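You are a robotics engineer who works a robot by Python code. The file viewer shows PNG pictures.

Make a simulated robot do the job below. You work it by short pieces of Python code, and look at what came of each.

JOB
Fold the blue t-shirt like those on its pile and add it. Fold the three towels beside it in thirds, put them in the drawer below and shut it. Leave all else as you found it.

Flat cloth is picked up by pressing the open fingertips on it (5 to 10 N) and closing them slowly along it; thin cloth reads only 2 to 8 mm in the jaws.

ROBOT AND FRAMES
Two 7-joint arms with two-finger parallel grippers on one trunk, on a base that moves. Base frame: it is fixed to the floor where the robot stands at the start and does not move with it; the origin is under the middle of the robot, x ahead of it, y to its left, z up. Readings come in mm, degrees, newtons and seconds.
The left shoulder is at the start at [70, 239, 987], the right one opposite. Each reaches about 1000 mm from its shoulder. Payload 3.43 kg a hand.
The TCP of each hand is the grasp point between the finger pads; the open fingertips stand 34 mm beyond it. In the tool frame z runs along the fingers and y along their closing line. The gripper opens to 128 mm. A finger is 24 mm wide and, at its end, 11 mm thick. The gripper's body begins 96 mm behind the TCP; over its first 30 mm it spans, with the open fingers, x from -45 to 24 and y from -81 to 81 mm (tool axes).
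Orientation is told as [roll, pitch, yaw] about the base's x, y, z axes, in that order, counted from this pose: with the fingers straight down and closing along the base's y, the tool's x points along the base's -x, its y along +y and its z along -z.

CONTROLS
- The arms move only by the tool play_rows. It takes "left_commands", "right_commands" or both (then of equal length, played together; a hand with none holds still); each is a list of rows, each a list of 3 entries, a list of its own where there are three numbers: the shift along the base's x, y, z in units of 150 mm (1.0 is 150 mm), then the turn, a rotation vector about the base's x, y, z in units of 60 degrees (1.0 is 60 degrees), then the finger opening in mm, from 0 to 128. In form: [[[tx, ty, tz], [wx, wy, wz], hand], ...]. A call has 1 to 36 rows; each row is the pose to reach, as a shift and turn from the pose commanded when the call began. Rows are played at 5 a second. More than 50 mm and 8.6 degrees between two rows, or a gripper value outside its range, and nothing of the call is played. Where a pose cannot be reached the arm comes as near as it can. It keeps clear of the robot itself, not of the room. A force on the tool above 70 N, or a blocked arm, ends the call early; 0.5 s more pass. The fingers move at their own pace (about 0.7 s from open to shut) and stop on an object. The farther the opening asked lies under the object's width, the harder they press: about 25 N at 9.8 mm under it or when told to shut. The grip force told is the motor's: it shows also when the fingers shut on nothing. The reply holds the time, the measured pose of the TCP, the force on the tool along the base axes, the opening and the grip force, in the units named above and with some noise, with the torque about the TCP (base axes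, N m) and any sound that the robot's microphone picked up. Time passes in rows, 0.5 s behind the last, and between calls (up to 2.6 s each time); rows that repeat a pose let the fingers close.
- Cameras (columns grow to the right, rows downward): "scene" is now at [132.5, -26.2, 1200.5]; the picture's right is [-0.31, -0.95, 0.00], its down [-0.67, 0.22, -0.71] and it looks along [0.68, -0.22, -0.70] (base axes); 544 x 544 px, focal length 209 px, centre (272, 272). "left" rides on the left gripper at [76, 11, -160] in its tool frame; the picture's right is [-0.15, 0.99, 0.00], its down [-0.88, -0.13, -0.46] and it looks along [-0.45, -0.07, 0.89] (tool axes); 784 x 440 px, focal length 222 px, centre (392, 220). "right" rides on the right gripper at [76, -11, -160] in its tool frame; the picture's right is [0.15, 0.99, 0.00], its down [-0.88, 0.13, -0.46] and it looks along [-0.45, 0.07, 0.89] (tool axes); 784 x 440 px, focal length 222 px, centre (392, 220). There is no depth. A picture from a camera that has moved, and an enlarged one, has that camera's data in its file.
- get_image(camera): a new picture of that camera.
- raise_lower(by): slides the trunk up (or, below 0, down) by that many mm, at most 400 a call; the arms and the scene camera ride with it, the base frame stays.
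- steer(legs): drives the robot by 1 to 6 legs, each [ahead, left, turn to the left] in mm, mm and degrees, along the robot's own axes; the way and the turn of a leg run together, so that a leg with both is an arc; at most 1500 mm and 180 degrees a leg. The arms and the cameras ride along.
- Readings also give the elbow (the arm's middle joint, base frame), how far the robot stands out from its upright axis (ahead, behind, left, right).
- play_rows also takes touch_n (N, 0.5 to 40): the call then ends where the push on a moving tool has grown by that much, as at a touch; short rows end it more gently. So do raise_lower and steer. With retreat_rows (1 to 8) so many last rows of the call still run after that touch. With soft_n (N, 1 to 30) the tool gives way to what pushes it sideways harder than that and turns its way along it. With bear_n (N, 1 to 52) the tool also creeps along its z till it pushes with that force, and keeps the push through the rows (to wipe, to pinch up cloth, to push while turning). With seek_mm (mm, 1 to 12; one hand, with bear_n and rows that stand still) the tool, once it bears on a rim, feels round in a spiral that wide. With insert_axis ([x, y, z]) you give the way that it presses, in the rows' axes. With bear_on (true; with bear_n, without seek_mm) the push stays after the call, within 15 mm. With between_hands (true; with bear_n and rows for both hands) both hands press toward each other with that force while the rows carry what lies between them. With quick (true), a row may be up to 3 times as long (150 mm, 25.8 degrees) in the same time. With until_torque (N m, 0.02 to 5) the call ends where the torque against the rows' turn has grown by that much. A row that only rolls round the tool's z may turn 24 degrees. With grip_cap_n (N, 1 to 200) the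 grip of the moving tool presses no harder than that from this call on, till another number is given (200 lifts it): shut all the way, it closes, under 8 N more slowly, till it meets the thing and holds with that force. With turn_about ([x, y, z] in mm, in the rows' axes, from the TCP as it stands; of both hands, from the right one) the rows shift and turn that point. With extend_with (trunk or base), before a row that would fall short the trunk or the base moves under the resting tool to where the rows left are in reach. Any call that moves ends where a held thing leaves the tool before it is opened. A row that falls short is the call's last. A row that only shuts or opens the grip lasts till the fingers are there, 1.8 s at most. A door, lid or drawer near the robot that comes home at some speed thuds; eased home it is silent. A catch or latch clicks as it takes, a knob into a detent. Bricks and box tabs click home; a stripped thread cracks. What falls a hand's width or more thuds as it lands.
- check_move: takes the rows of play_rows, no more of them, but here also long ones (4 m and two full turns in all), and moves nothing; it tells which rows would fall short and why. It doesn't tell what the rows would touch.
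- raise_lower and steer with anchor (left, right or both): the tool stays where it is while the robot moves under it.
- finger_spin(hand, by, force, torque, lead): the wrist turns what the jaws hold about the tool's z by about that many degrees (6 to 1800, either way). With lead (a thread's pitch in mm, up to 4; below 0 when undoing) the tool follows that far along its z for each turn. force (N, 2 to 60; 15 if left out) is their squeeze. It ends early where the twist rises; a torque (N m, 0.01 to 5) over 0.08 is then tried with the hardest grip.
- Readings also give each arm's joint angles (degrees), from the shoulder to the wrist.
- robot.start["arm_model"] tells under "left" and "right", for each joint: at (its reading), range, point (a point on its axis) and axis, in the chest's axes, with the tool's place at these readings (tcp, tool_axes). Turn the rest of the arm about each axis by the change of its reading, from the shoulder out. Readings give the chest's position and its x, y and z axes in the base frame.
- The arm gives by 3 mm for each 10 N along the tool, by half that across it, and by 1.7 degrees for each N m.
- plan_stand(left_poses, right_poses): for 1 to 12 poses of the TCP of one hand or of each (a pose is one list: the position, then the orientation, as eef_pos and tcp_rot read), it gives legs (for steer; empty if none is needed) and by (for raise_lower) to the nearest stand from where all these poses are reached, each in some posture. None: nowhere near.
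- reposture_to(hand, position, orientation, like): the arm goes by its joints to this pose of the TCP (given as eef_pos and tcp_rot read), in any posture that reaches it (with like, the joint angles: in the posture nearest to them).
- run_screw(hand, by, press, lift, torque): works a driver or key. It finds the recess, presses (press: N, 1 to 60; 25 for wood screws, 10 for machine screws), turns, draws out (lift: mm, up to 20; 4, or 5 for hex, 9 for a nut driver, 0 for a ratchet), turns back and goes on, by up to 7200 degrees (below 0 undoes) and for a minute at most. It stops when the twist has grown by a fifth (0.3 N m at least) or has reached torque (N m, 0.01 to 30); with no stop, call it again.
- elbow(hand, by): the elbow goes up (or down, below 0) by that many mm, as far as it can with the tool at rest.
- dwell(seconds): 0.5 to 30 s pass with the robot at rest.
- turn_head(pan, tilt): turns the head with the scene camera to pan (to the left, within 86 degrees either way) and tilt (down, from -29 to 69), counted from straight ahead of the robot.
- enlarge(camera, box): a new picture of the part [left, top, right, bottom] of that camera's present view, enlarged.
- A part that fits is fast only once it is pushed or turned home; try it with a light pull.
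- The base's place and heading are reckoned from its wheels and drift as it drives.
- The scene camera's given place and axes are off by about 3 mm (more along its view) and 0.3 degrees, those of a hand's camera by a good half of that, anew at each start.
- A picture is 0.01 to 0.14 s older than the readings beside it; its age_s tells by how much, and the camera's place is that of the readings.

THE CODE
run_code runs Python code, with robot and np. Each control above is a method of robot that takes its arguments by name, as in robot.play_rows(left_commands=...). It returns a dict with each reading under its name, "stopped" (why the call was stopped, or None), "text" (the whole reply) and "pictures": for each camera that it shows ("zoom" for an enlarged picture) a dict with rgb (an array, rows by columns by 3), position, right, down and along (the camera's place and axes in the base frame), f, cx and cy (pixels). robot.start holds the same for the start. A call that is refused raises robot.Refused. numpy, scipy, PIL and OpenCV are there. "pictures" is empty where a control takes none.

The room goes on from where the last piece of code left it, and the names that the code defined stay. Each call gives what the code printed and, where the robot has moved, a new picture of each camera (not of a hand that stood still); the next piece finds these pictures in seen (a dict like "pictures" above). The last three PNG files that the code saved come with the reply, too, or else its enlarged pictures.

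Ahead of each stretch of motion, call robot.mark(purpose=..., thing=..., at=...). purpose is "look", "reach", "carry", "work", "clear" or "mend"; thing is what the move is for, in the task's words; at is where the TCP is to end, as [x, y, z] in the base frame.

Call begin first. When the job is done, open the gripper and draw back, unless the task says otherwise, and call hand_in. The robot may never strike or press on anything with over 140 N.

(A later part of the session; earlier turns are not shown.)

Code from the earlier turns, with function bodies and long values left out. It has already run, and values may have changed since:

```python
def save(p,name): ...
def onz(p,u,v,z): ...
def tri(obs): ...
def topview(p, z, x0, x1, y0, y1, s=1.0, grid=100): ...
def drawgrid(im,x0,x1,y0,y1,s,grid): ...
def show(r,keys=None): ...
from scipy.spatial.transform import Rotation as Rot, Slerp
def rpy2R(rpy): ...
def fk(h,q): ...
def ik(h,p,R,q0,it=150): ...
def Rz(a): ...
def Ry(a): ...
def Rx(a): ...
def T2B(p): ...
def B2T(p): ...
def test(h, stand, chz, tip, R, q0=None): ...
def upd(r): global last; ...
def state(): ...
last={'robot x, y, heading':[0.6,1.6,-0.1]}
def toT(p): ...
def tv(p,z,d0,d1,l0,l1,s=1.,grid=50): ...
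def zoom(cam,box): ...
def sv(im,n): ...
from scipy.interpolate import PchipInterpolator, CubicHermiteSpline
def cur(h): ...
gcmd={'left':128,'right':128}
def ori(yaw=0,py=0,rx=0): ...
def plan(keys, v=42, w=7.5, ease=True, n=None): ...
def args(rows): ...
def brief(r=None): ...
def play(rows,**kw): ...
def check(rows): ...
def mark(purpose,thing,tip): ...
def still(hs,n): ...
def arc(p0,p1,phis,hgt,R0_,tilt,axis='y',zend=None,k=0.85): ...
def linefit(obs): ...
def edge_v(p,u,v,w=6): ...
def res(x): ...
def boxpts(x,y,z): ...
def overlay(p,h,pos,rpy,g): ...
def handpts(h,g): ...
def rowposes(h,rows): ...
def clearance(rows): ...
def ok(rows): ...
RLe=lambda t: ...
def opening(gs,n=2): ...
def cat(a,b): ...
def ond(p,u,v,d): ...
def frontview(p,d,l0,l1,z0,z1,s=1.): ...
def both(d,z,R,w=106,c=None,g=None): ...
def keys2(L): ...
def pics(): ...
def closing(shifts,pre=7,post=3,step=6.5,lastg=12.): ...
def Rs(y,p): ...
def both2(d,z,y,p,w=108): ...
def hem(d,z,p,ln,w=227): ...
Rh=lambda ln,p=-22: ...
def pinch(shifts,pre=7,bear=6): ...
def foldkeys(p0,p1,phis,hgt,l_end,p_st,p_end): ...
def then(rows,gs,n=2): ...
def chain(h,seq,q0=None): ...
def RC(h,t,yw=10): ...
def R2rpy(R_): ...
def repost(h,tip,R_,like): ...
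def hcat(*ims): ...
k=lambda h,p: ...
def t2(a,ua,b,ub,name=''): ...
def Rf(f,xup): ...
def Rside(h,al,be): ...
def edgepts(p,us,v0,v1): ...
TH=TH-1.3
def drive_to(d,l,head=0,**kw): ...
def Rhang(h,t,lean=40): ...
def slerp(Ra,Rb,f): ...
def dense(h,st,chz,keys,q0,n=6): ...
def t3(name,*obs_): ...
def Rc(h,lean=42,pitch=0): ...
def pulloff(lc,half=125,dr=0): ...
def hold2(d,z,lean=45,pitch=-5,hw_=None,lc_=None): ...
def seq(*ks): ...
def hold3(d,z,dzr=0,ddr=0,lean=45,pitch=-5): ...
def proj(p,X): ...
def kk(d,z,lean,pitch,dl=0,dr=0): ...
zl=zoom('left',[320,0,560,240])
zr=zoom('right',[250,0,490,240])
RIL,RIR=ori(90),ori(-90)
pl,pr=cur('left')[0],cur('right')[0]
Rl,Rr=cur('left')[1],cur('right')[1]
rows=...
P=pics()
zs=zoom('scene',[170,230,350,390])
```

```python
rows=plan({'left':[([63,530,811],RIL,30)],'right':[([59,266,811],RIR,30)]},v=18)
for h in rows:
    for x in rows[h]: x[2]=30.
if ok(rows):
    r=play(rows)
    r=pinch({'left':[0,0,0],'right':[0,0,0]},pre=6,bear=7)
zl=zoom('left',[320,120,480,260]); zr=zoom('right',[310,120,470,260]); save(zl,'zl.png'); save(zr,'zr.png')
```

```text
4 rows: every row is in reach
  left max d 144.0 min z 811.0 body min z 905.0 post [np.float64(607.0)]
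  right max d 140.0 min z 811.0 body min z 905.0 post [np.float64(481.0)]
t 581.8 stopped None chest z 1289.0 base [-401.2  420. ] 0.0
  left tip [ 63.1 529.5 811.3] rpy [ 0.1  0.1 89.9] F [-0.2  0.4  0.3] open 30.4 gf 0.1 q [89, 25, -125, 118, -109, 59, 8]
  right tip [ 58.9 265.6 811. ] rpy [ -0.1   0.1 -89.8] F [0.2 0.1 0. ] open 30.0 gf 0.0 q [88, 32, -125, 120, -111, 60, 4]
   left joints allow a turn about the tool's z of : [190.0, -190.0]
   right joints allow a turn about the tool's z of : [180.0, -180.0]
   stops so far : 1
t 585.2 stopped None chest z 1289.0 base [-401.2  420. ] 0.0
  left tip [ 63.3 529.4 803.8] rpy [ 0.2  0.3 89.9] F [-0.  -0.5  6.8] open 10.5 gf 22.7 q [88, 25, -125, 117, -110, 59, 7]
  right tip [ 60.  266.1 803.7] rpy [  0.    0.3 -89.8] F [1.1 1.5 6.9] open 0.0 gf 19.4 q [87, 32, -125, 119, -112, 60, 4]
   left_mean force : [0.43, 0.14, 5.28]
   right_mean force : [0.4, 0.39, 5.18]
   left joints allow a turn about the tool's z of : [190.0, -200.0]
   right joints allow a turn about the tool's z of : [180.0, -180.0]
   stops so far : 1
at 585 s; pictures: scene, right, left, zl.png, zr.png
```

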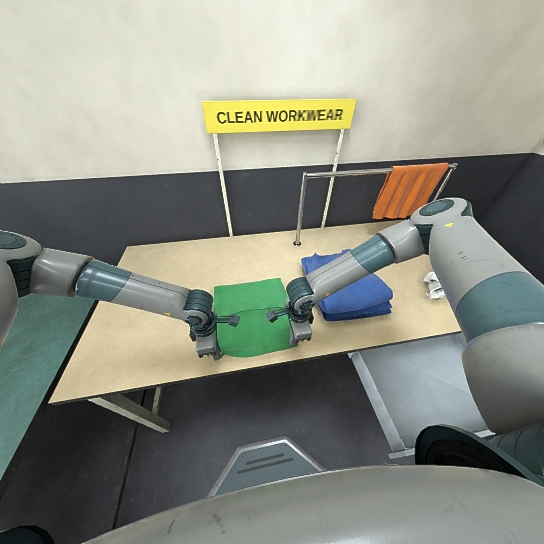

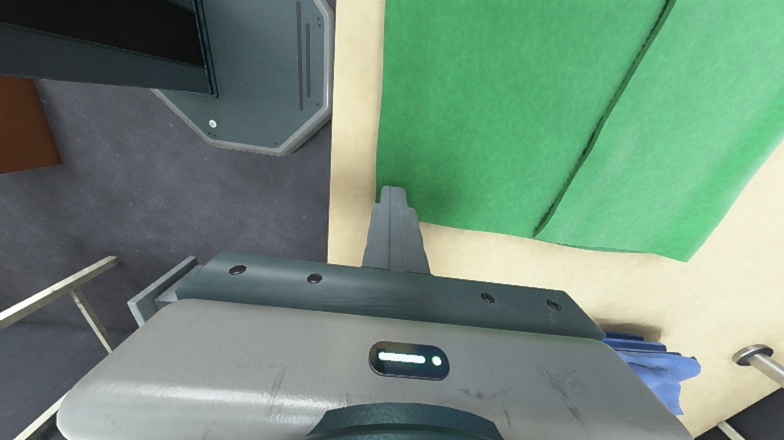

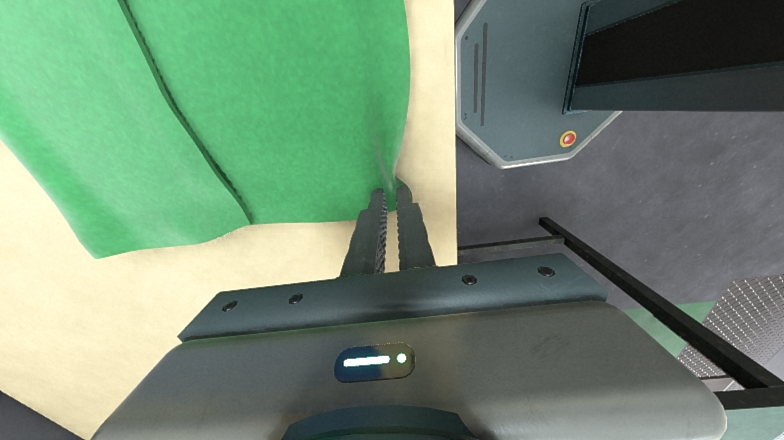

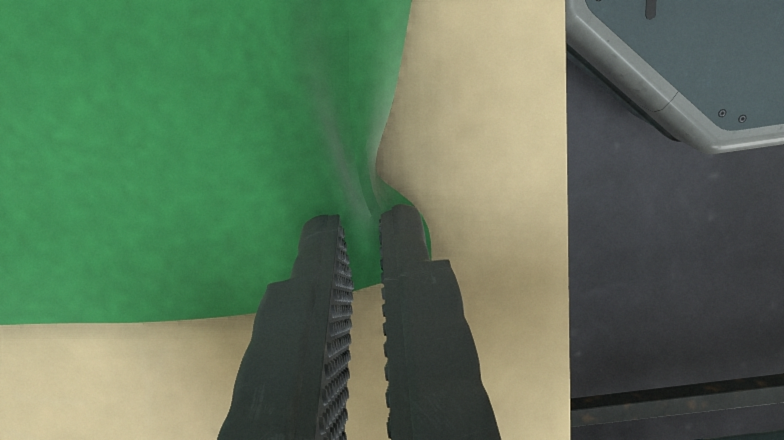

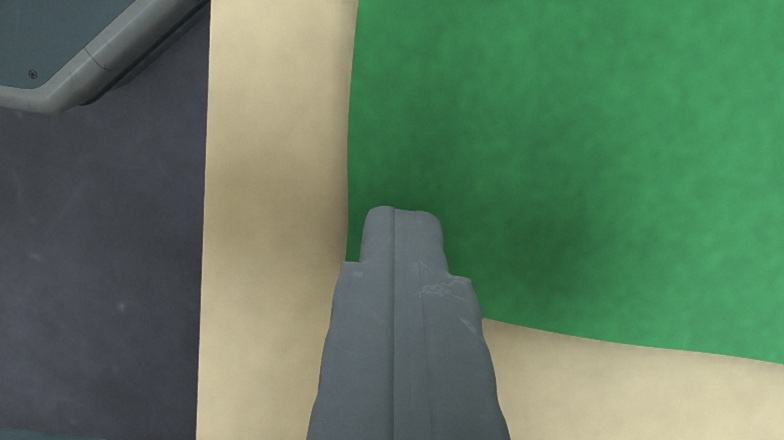

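```python
def pinch2(hs,pre=6,bear=9,steps=(.86,.72,.58,.45)):
    rows={h:[[[0,0,0],[0,0,0],float(gcmd[h])]]*pre+[[[0,0,0],[0,0,0],float(gcmd[h]*f)] for f in steps]+[[[0,0,0],[0,0,0],0.]]*3 for h in hs}
    return play(rows,bear_n=bear)
mark('mend','green towel',[66,267,803])
rows=plan({'right':[([61,266,812],RIR,10),([66,267,812],RIR,44)]},n=2,ease=False)
rows['right'][0][2]=0.; rows['right'][0][0]=[0,0,9/150]; rows['right'][1][2]=44.
rows=then(rows,44,1)
r=play(rows)
r=pinch2(['right'])
zr=zoom('right',[310,120,470,260]); save(zr,'zr.png')
```

```text
t 586.1 stopped None chest z 1288.9 base [-401.2  420. ] 0.0
  left tip [ 63.3 529.4 803.8] rpy [ 0.3  0.3 89.9] F [-0.3 -0.1  6.9] open 10.5 gf 22.5 q [88, 25, -125, 117, -110, 59, 7]
  right tip [ 64.7 266.5 809.9] rpy [ -0.2  -0.4 -90.4] F [-0.4  0.2 -0.8] open 44.5 gf 0.0 q [88, 31, -124, 119, -110, 61, 4]
   right joints allow a turn about the tool's z of : [180.0, -180.0]
   stops so far : 1
t 590.5 stopped None chest z 1289.0 base [-401.2  420. ] 0.0
  left tip [ 63.3 529.5 803.8] rpy [ 0.2  0.3 89.9] F [-0.  -0.6  6.9] open 10.5 gf 22.3 q [88, 25, -125, 117, -110, 59, 7]
  right tip [ 66.7 266.9 804.2] rpy [  0.3  -0.1 -89.9] F [2.  0.7 8.5] open 4.7 gf 24.3 q [87, 32, -124, 118, -112, 61, 3]
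   left_mean force : [0.01, -0.57, 6.85]
   right_mean force : [0.71, 0.14, 7.73]
   right joints allow a turn about the tool's z of : [180.0, -180.0]
   stops so far : 1
at 591 s; pictures: scene, right, zr.png
```

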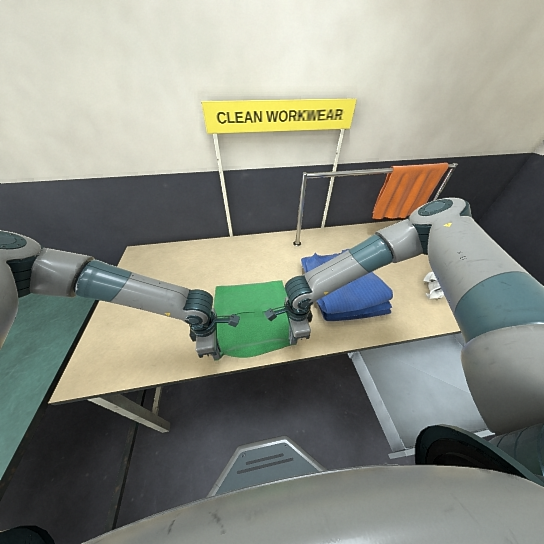

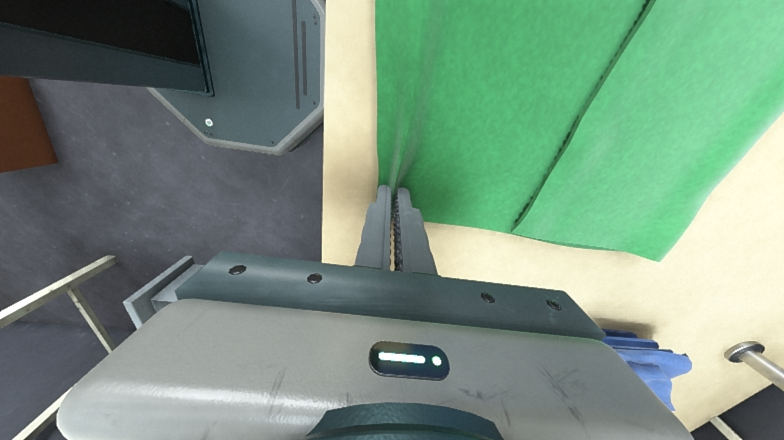

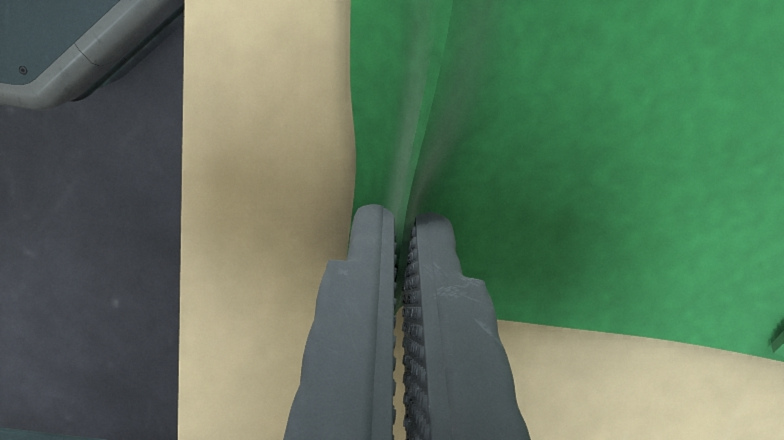

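```python
mark('work','green towel',[-20,398,830])
pl,pr=cur('left')[0],cur('right')[0]
rows=plan({'left':[(pl+[0,0,14],None),(pl+[-45,0,28],Ry(-8)@RIL)],'right':[(pr+[0,0,14],None),(pr+[-40,0,28],Ry(-8)@RIR)]},v=14,w=4)
if ok(rows): r=play(rows)
zl=zoom('left',[280,80,520,280]); zr=zoom('right',[270,80,510,280]); save(zl,'zl.png'); save(zr,'zr.png')
zs=zoom('scene',[170,240,350,400]); sv(tv(zs,808,-60,420,200,620,2),'top.png')
```

```text
7 rows: every row is in reach
  left max d 145.0 min z 810.0 body min z 904.0 post [np.float64(606.0)]
  right max d 147.0 min z 811.0 body min z 905.0 post [np.float64(474.0)]
t 592.6 stopped None chest z 1289.4 base [-401.2  420. ] 0.0
  left tip [ 17.9 529.9 829.2] rpy [-8.  -0.1 90. ] F [ 0.1 -0.2 -0.1] open 9.8 gf 20.6 q [88, 25, -126, 131, -126, 68, 27]
  right tip [ 25.  266.4 827.6] rpy [  7.5  -0.2 -90.4] F [0.8 0.6 0.4] open 4.3 gf 25.2 q [87, 33, -125, 132, -126, 68, 20]
   left joints allow a turn about the tool's z of : [210.0, -180.0]
   right joints allow a turn about the tool's z of : [190.0, -210.0]
   stops so far : 1
at 593 s; pictures: scene, right, left, zl.png, zr.png, top.png
```

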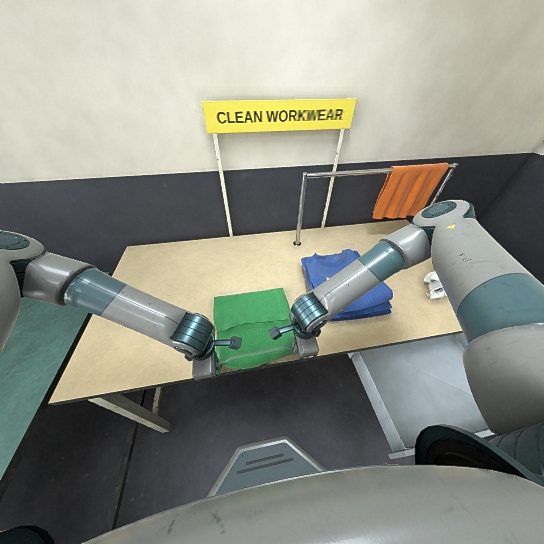

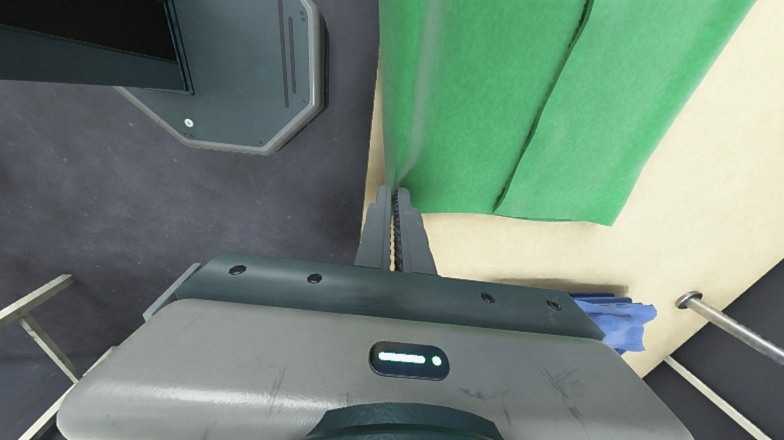

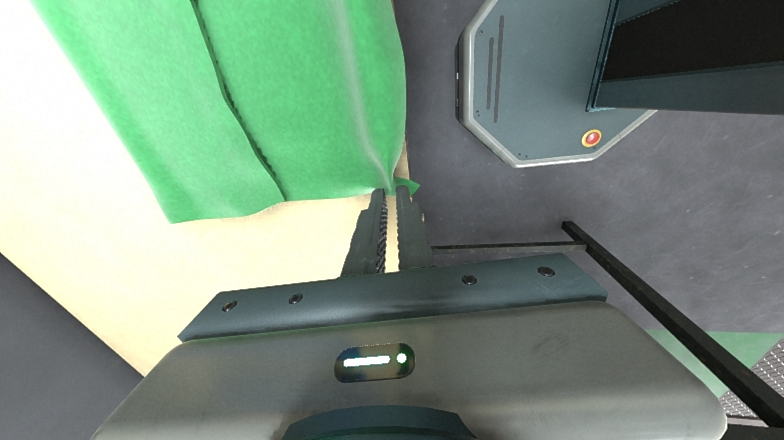

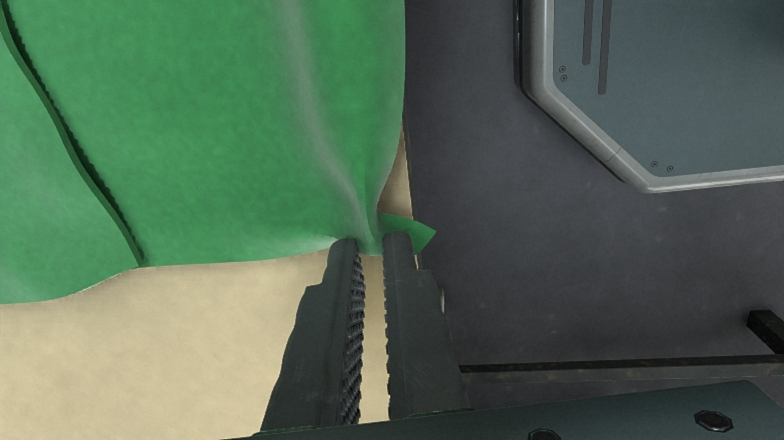

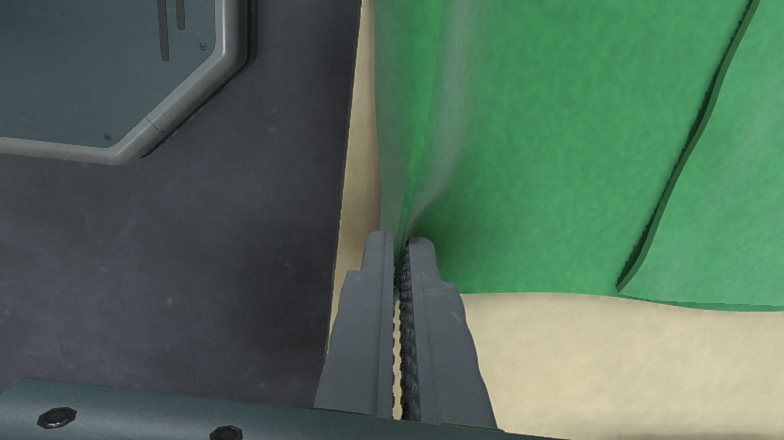

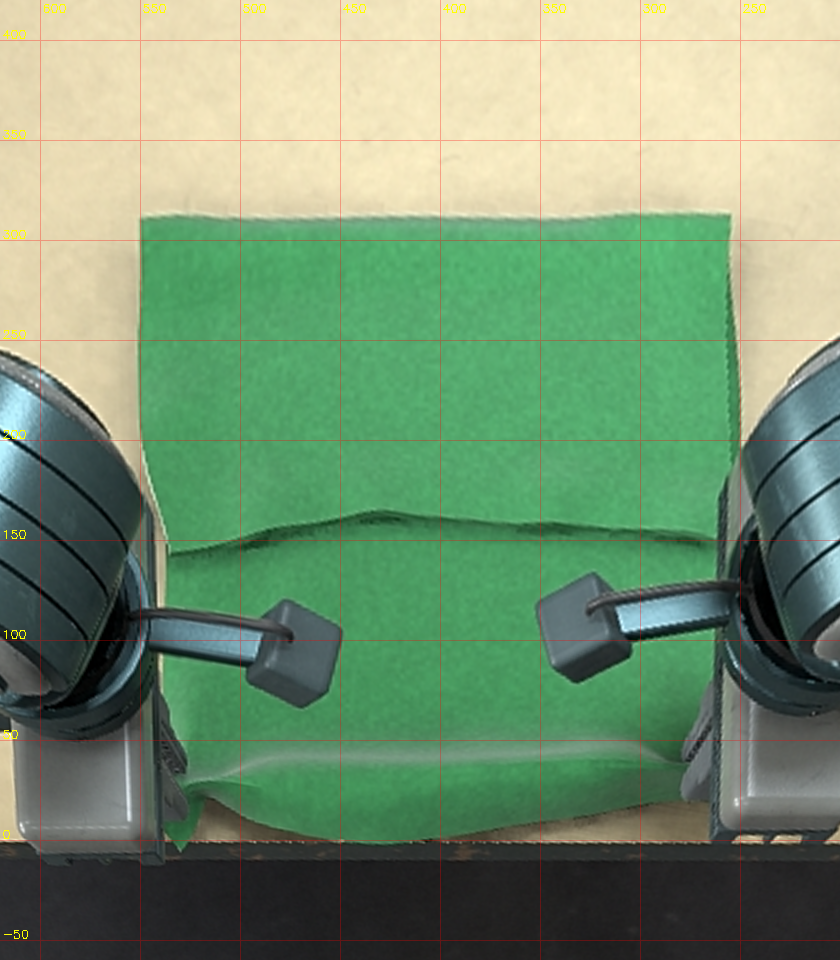

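```python
r=drive_to(-552,420); brief(r)
zs=zoom('scene',[180,250,340,410]); save(zs,'zs.png'); sv(tv(zs,808,-200,260,200,620,2),'top.png')
```

```text
t 594.9 stopped None chest z 1289.3 base [-555.6  417.8] -0.1
  left tip [-131.9  528.   829.1] rpy [-8.  -0.2 89.8] F [ 0.3 -0.2 -0.3] open 9.8 gf 21.4 q [88, 25, -126, 131, -126, 68, 27]
  right tip [-125.7  264.9  827.4] rpy [  7.4  -0.2 -90.6] F [-0.1  0.9 -0.4] open 4.3 gf 24.2 q [87, 33, -125, 132, -126, 68, 20]
   stops so far : 1
at 595 s; pictures: scene, right, left, zs.png, top.png
```

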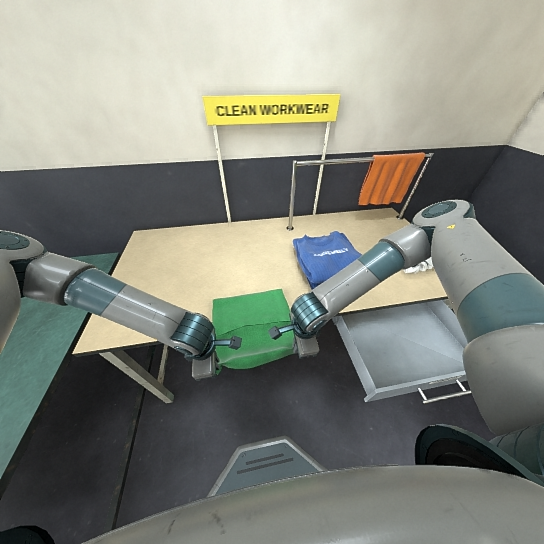

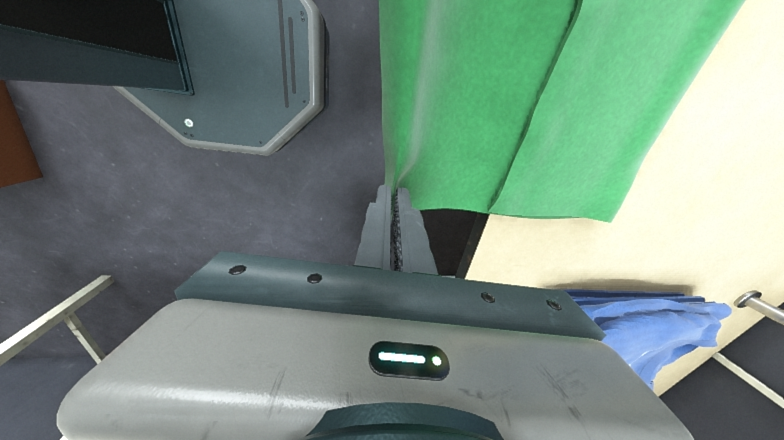

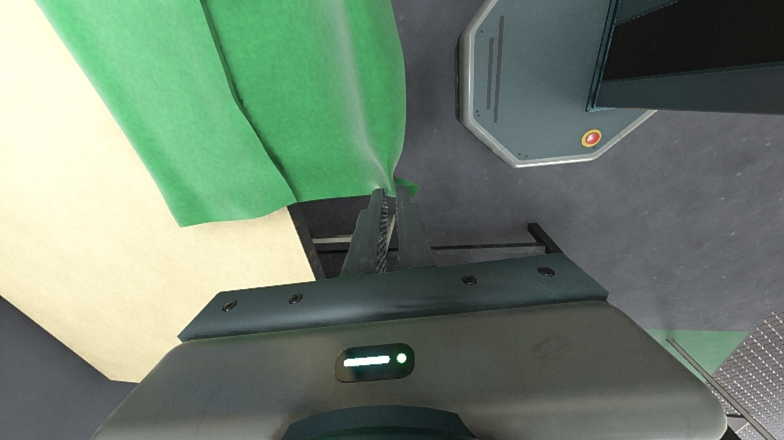

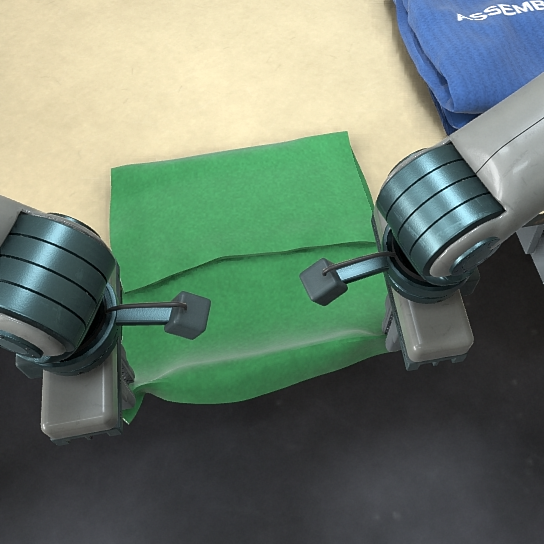

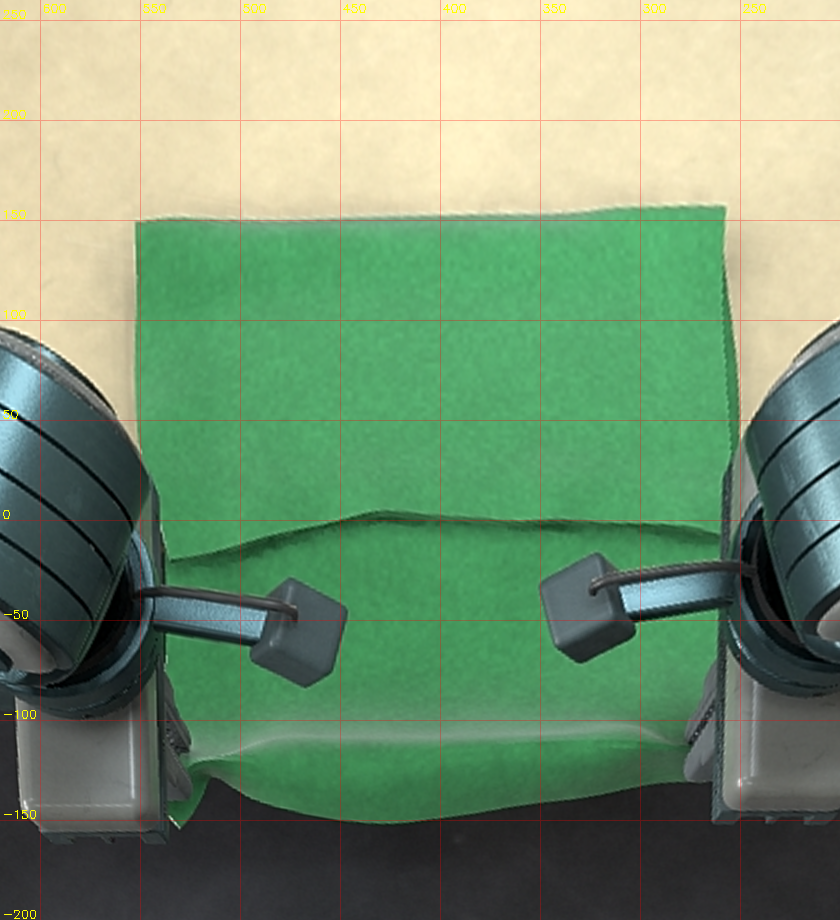

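```python
def kb(d,z,t,dr=0,zr=0): return {'left':([d,528,z],Ry(t)@RIL),'right':([d+dr,265,z+zr],Ry(t)@RIR)}
rows=plan(seq(kb(-158,829,-8,3,-1)),v=10)
if ok(rows):
    r=play(rows)
    rows=plan(seq(kb(-128,868,-4,6,-4),kb(-85,902,2,3,-10),kb(-35,914,10,0,-12),kb(22,895,19,-5,-9),kb(55,862,26,-8,-3),kb(72,838,30,-9,0)),v=20,w=6)
    if ok(rows): r=play(rows)
zl=zoom('left',[270,60,530,290]); zr=zoom('right',[260,60,520,290]); save(zl,'zl.png'); save(zr,'zr.png')
zs=zoom('scene',[180,250,340,410]); sv(tv(zs,815,-100,200,200,620,2),'top.png')
```

```text
5 rows: every row is in reach
  left max d -74.0 min z 827.0 body min z 920.0 post [np.float64(785.0)]
  right max d -67.0 min z 826.0 body min z 918.0 post [np.float64(684.0)]
t 596.3 stopped None chest z 1289.4 base [-555.5  417.8] -0.1
  left tip [-158.1  527.9  829.5] rpy [-8.  -0.1 89.8] F [ 0.1 -0.2 -0.2] open 9.8 gf 21.7 q [86, 24, -126, 135, -128, 71, 31]
  right tip [-155.5  265.   828.7] rpy [  7.8  -0.3 -90.1] F [ 0.   1.1 -0.4] open 4.3 gf 25.1 q [85, 33, -125, 136, -130, 72, 24]
   left joints allow a turn about the tool's z of : [220.0, -180.0]
   right joints allow a turn about the tool's z of : [190.0, -210.0]
   stops so far : 1
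18 rows: every row is in reach
  left max d 249.0 min z 833.0 body min z 910.0 post [np.float64(527.0)]
  right max d 240.0 min z 832.0 body min z 910.0 post [np.float64(396.0)]
t 600.5 stopped None chest z 1289.4 base [-555.5  417.8] -0.1
  left tip [ 71.8 528.2 837.4] rpy [29.7  0.  90.3] F [-0.7  0.6 -0.4] open 3.5 gf 5.2 q [81, 10, -113, 48, -62, 89, -55]
  right tip [ 63.2 265.1 837.1] rpy [-29.6   0.1 -90.3] F [ 0.   0.7 -0.8] open 4.7 gf 25.3 q [82, 15, -113, 54, -64, 88, -55]
   left joints allow a turn about the tool's z of : [110.0, -240.0]
   right joints allow a turn about the tool's z of : [240.0, -110.0]
   stops so far : 1
at 601 s; pictures: scene, right, left, zl.png, zr.png, top.png
```

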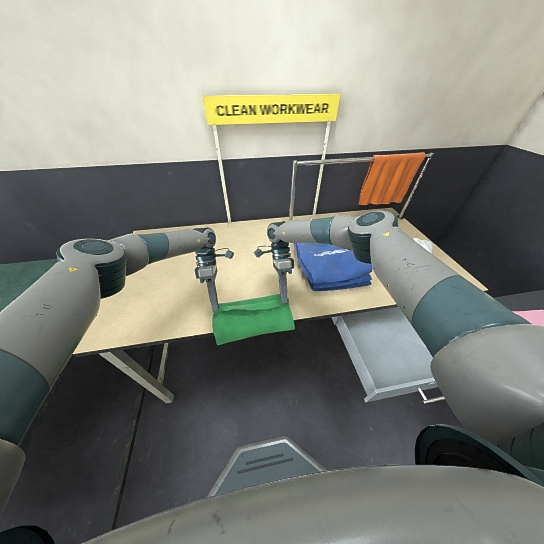

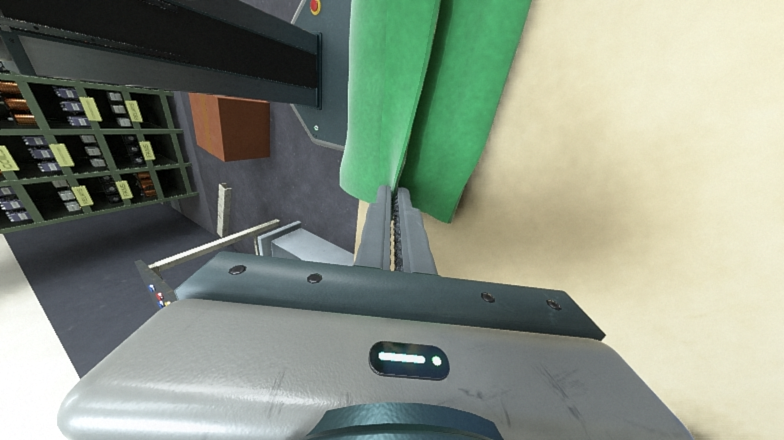

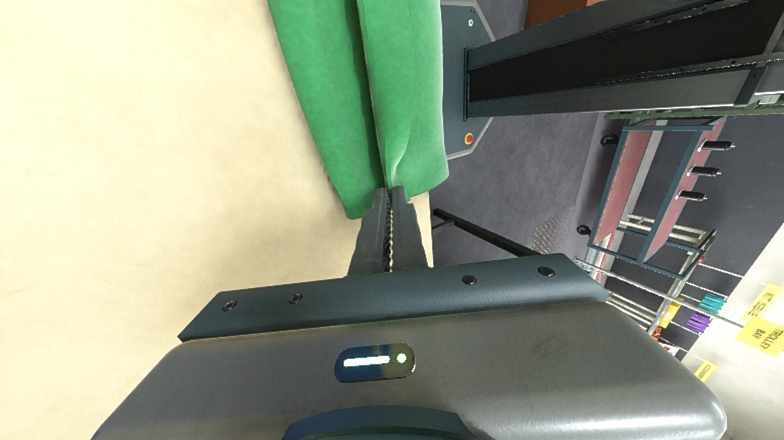

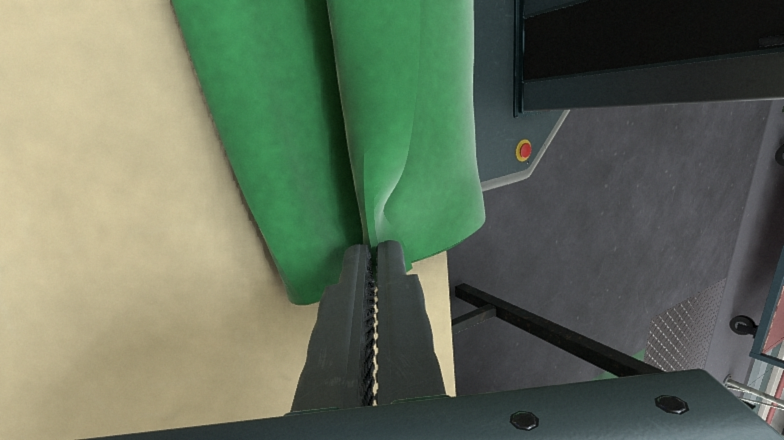

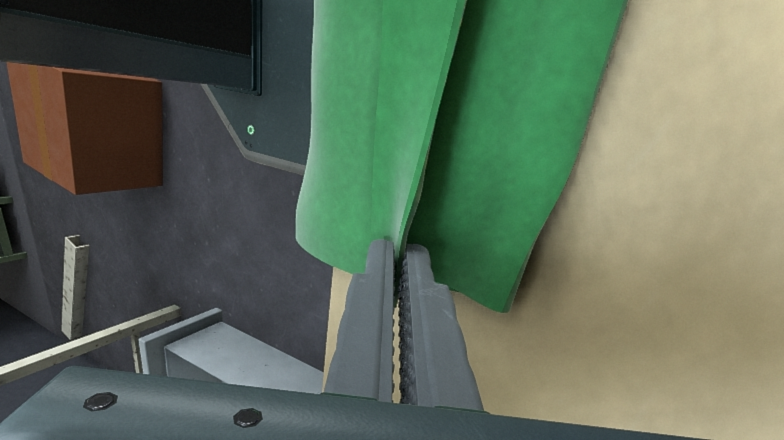

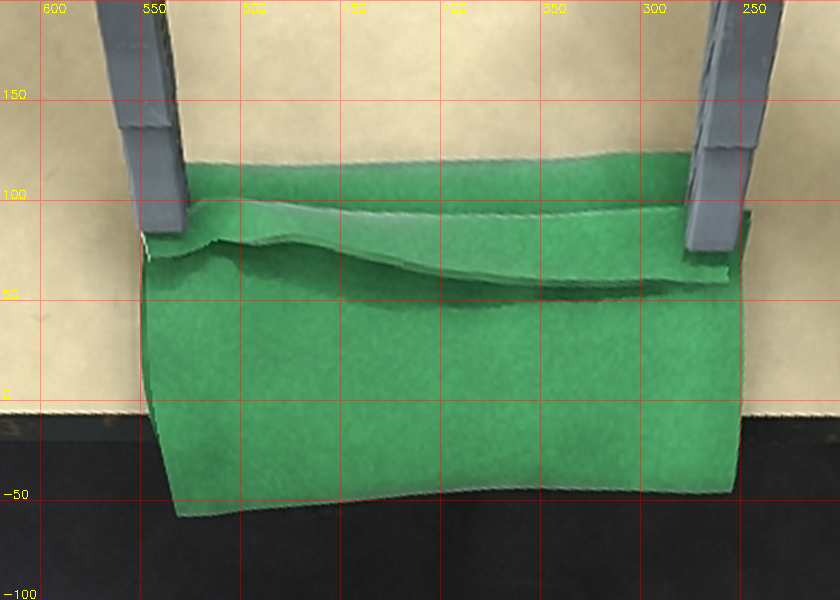

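```python
rows=plan(seq(kb(81,832,31,-12,0)),v=6)
rows=then(rows,26,2)
if ok(rows):
    r=play(rows)
    mark('clear','green towel',[135,398,870])
    rows=plan(seq(kb(100,838,28,-8),kb(132,846,18,-6),kb(145,880,8,-5)),v=14,w=5)
    if ok(rows): r=play(rows)
zl=zoom('left',[270,0,560,290]); zr=zoom('right',[220,0,520,290]); save(zl,'zl.png'); save(zr,'zr.png')
zs=zoom('scene',[180,250,340,410]); sv(tv(zs,815,-100,200,200,620,2),'top.png')
```

```text
6 rows: every row is in reach
  left max d 261.0 min z 820.0 body min z 897.0 post [np.float64(517.0)]
  right max d 249.0 min z 820.0 body min z 897.0 post [np.float64(387.0)]
t 607.5 stopped None chest z 1289.4 base [-555.5  417.8] -0.1
  left tip [ 81.3 528.  832.2] rpy [31.2 -0.1 89.9] F [-0.7  0.7 -0.3] open 26.5 gf 0.0 q [79, 6, -113, 39, -62, 93, -60]
  right tip [ 69.4 265.1 832.1] rpy [-31.3   0.  -89.9] F [ 0.4  0.5 -0.6] open 26.5 gf 0.1 q [80, 12, -113, 48, -63, 91, -59]
   left_mean force : [-0.96, 0.71, -0.11]
   right_mean force : [0.19, 0.64, -0.93]
   left joints allow a turn about the tool's z of : [110.0, -240.0]
   right joints allow a turn about the tool's z of : [240.0, -110.0]
   stops so far : 1
9 rows: every row is in reach
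  left max d 270.0 min z 822.0 body min z 900.0 post [np.float64(508.0)]
  right max d 263.0 min z 822.0 body min z 900.0 post [np.float64(365.0)]
t 609.8 stopped None chest z 1288.5 base [-555.5  417.8] -0.1
  left tip [143.9 528.2 880.2] rpy [ 8.  -0.1 89.8] F [-0.3  0.3 -0.6] open 26.5 gf 0.0 q [91, 14, -117, 65, -71, 72, -45]
  right tip [139.8 265.2 880. ] rpy [ -7.8   0.1 -89.8] F [ 0.3  0.6 -1. ] open 26.5 gf 0.1 q [91, 19, -116, 68, -73, 72, -46]
   left joints allow a turn about the tool's z of : [120.0, -230.0]
   right joints allow a turn about the tool's z of : [230.0, -120.0]
   stops so far : 1
at 610 s; pictures: scene, right, left, zl.png, zr.png, top.png
```

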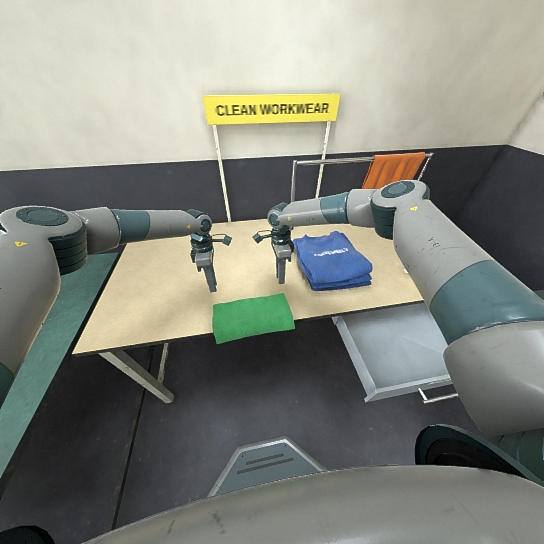

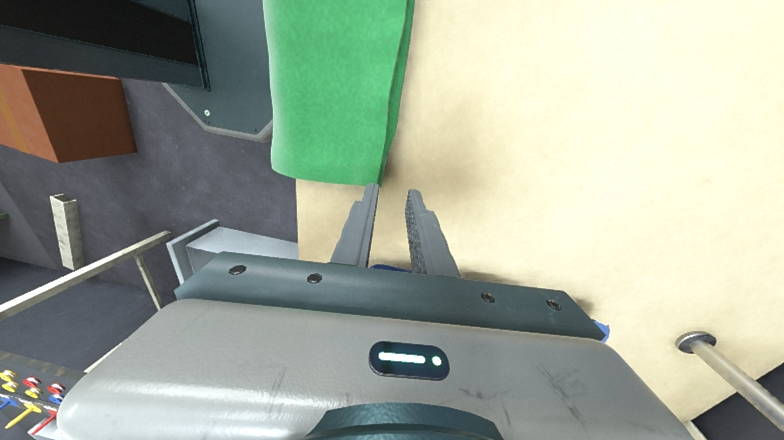

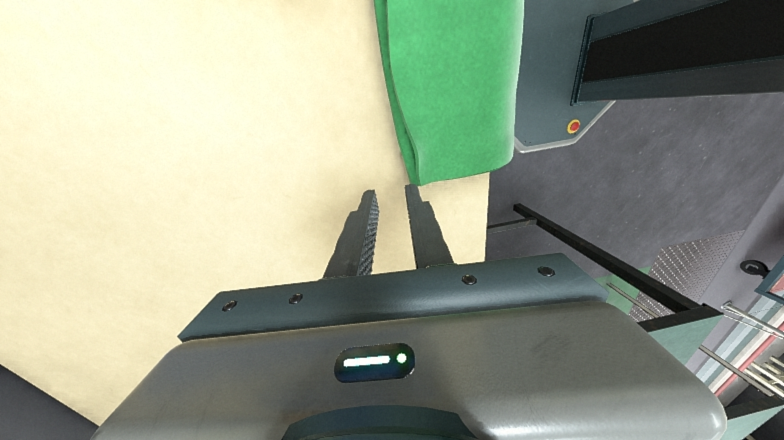

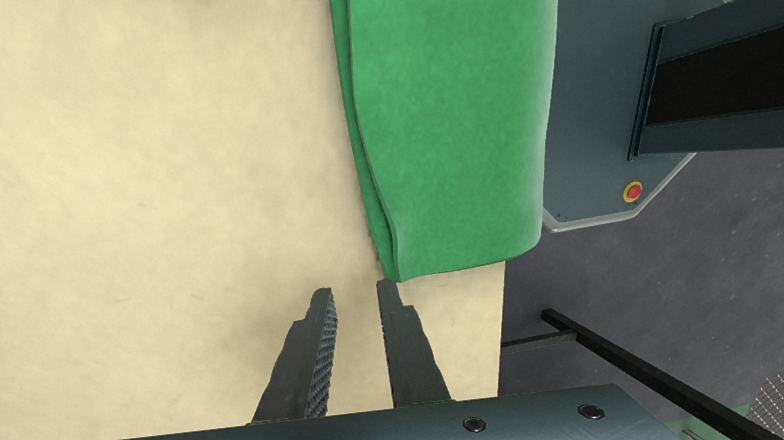

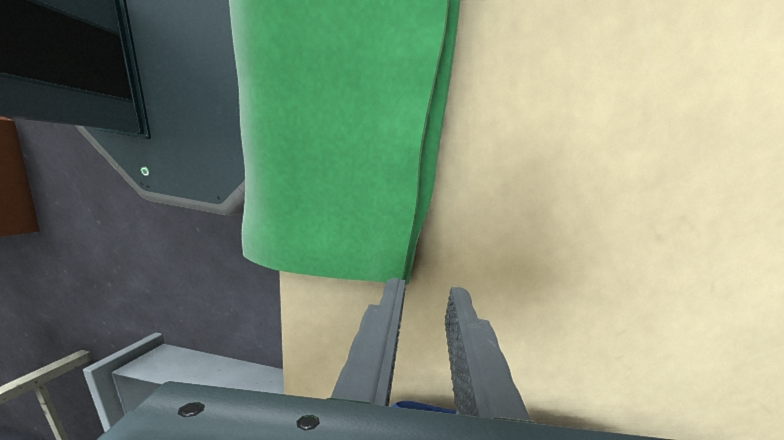

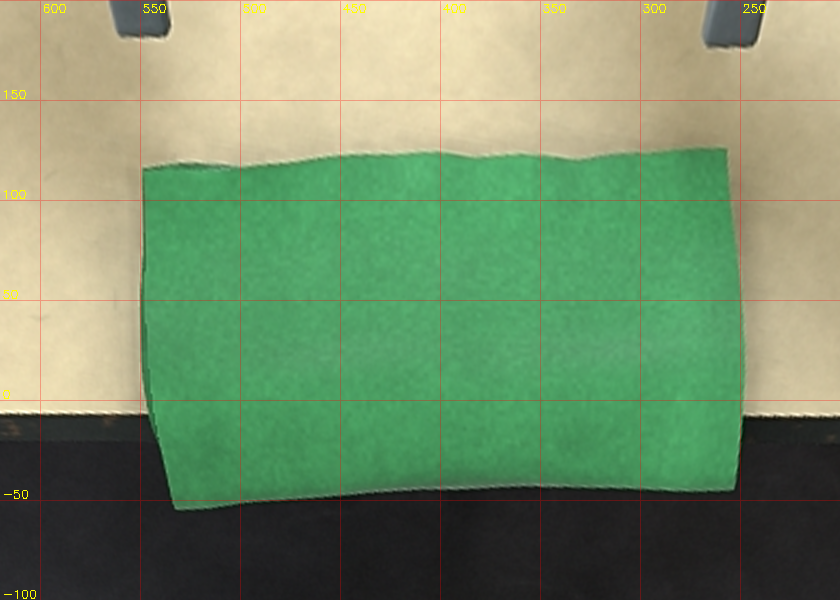

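```python
YW=18
def jpath(h,tip,R_,seed,fs=(.2,.4,.6,.8)):
    x,y,hd=last['robot x, y, heading']; st=B2T([x,y,0])[:2]; chz=last['chest position'][2]
    qa=np.array(last[h+'_joint angles'],float); qb,e,a,el=test(h,st,chz,tip,R_,seed); print(h,qa.round(),qb.round(),e,a)
    out=[]
    for f in fs:
        p,RR,_,_=fk(h,qa+(qb-qa)*f); out.append(RR)
    return out
seedH=[34,29,-122,101,-73,-90,28]
tl,tr=[-85,520,805],[-85,278,805]
Rl=jpath('left',tl,RC('left',-93,YW),seedH); Rr=jpath('right',tr,RC('right',-93,YW),seedH)
for a in Rl: print(a[:,2].round(2),a[:,0].round(2))
def toclamp(Rs,p0,p1,Rend,g=70):
    p0=np.array(p0,float);p1=np.array(p1,float); ks=[]
    for R_,f,zz in zip(Rs,(.25,.55,.85,1.),(885,885,870,835)):
        p=p0+(p1-p0)*f; p[2]=zz; ks.append((p,R_,26+(g-26)*f))
    return ks+[(p1,Rend,g)]
import functools
def plan_long(keys,v=42,w=8):
    # as plan(), but interpolates key to key, for turns near 180 degrees
    hs=list(keys); K={h:[(cur(h)[0],cur(h)[1],gcmd[h])]+[(np.array(k[0],float),k[1],k[2]) for k in keys[h]] for h in hs}
    m=len(K[hs[0]]); t=[0]
    for i in range(1,m): t.append(t[-1]+max(max(np.linalg.norm(K[h][i][0]-K[h][i-1][0])/v,np.degrees(Rot.from_matrix(K[h][i][1]@K[h][i-1][1].T).magnitude())/w) for h in hs))
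    t=np.array(t); N=int(np.ceil(t[-1]*1.06+1.5)); wt=np.ones(N); wt[0]=.55;wt[-1]=.35;wt[-2]=.7; ss=np.cumsum(wt)/wt.sum()*t[-1]*(1-1e-9)
    from scipy.spatial.transform import RotationSpline
    out={}
    for h in hs:
        p=PchipInterpolator(t,np.array([k[0] for k in K[h]]))(ss); RR=RotationSpline(t,Rot.from_matrix([k[1] for k in K[h]]))(ss).as_matrix(); g=np.interp(ss,t,[k[2] for k in K[h]])
        p0=K[h][0][0]-34*K[h][0][1][:,2]; rows=[]
        for i in range(N):
            rv=np.degrees(Rot.from_matrix(RR[i]@K[h][0][1].T).as_rotvec())
            rows.append([(Rz(TH)@(p[i]-34*RR[i][:,2]-p0)/150).tolist(),(Rz(TH)@rv/60).tolist(),float(g[i])])
        out[h]=rows
    return out
rows=plan_long({'left':toclamp(Rl,cur('left')[0],tl,RC('left',-93,YW)),'right':toclamp(Rr,cur('right')[0],tr,RC('right',-93,YW))},w=7.6)
print(ok(rows)); print([round(np.linalg.norm(x[1])*60) for x in rows['left']])
```

```text
left [  91.   14. -117.   65.  -71.   72.  -45.] [  37.   34. -121.  105.  -73.  -90.   29.] 0.0 0.0
right [  91.   19. -116.   68.  -73.   72.  -46.] [  38.   38. -123.  106.  -75.  -90.   32.] 0.1 0.0
[ 0.  -0.4 -0.9] [ 0.3 -0.9  0.4]
[ 0.2 -0.7 -0.7] [ 0.5 -0.5  0.7]
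[ 0.4 -0.8 -0.4] [0.7 0.1 0.7]
[ 0.7 -0.7 -0.1] [0.7 0.6 0.4]
26 rows: every row is in reach
  left max d 241.0 min z 714.0 body min z 714.0 post [np.float64(544.0)]
  right max d 236.0 min z 714.0 body min z 714.0 post [np.float64(387.0)]
True
[4, 11, 18, 24, 31, 38, 45, 51, 58, 65, 71, 78, 85, 91, 98, 105, 112, 118, 125, 132, 139, 145, 152, 159, 164, 166]
at 610 s; pictures: scene
```

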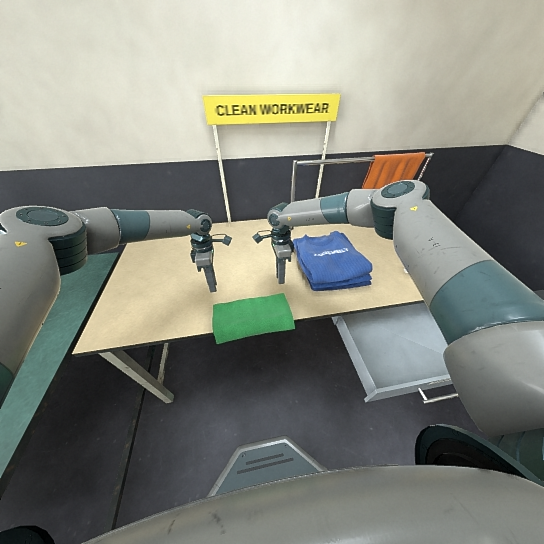

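```python
def drawer_clear(rows):
    for h in rows:
        X=np.vstack([p+handpts(h,g)@R.T for p,R,g in rowposes(h,rows[h])])
        m=(X[:,1]<75)&(X[:,1]>-490)&(X[:,0]>-350)&(X[:,0]<0)
        t=(X[:,0]>-2)
        print(' ',h,'lowest over drawer',X[m,2].min().round() if m.any() else None,'lowest over table',X[t,2].min().round() if t.any() else None)
drawer_clear(rows)
mark('reach','green towel',[-5,398,806])
r=play(rows)
P=pics()
zl=zoom('left',[290,70,490,290]); zr=zoom('right',[290,70,490,290]); save(zl,'zl.png'); save(zr,'zr.png')
sv(hcat(frontview(zl,-30,420,600,740,860,3.5),frontview(zr,-30,200,380,740,860,3.5)),'front.png')
```

```text
left lowest over drawer None lowest over table 859.0
  right lowest over drawer 832.0 lowest over table 860.0
t 616.5 stopped None chest z 1289.7 base [-555.5  417.8] -0.1
  left tip [-84.3 520.2 805.3] rpy [  92.8    1.  -107.9] F [ 0.2  0.4 -1.1] open 69.4 gf 0.1 q [-21, 21, -32, 106, -124, -24, 40]
  right tip [-85.6 277.1 804.7] rpy [-92.6   0.8 108. ] F [-1.5  2.6  3.8] open 69.4 gf 0.0 q [27, 42, -106, 106, -82, -78, 30]
   left joints allow a turn about the tool's z of : [240.0, -140.0]
   right joints allow a turn about the tool's z of : [140.0, -200.0]
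   stops so far : 1
at 616 s; pictures: scene, right, left, zl.png, zr.png, front.png
```

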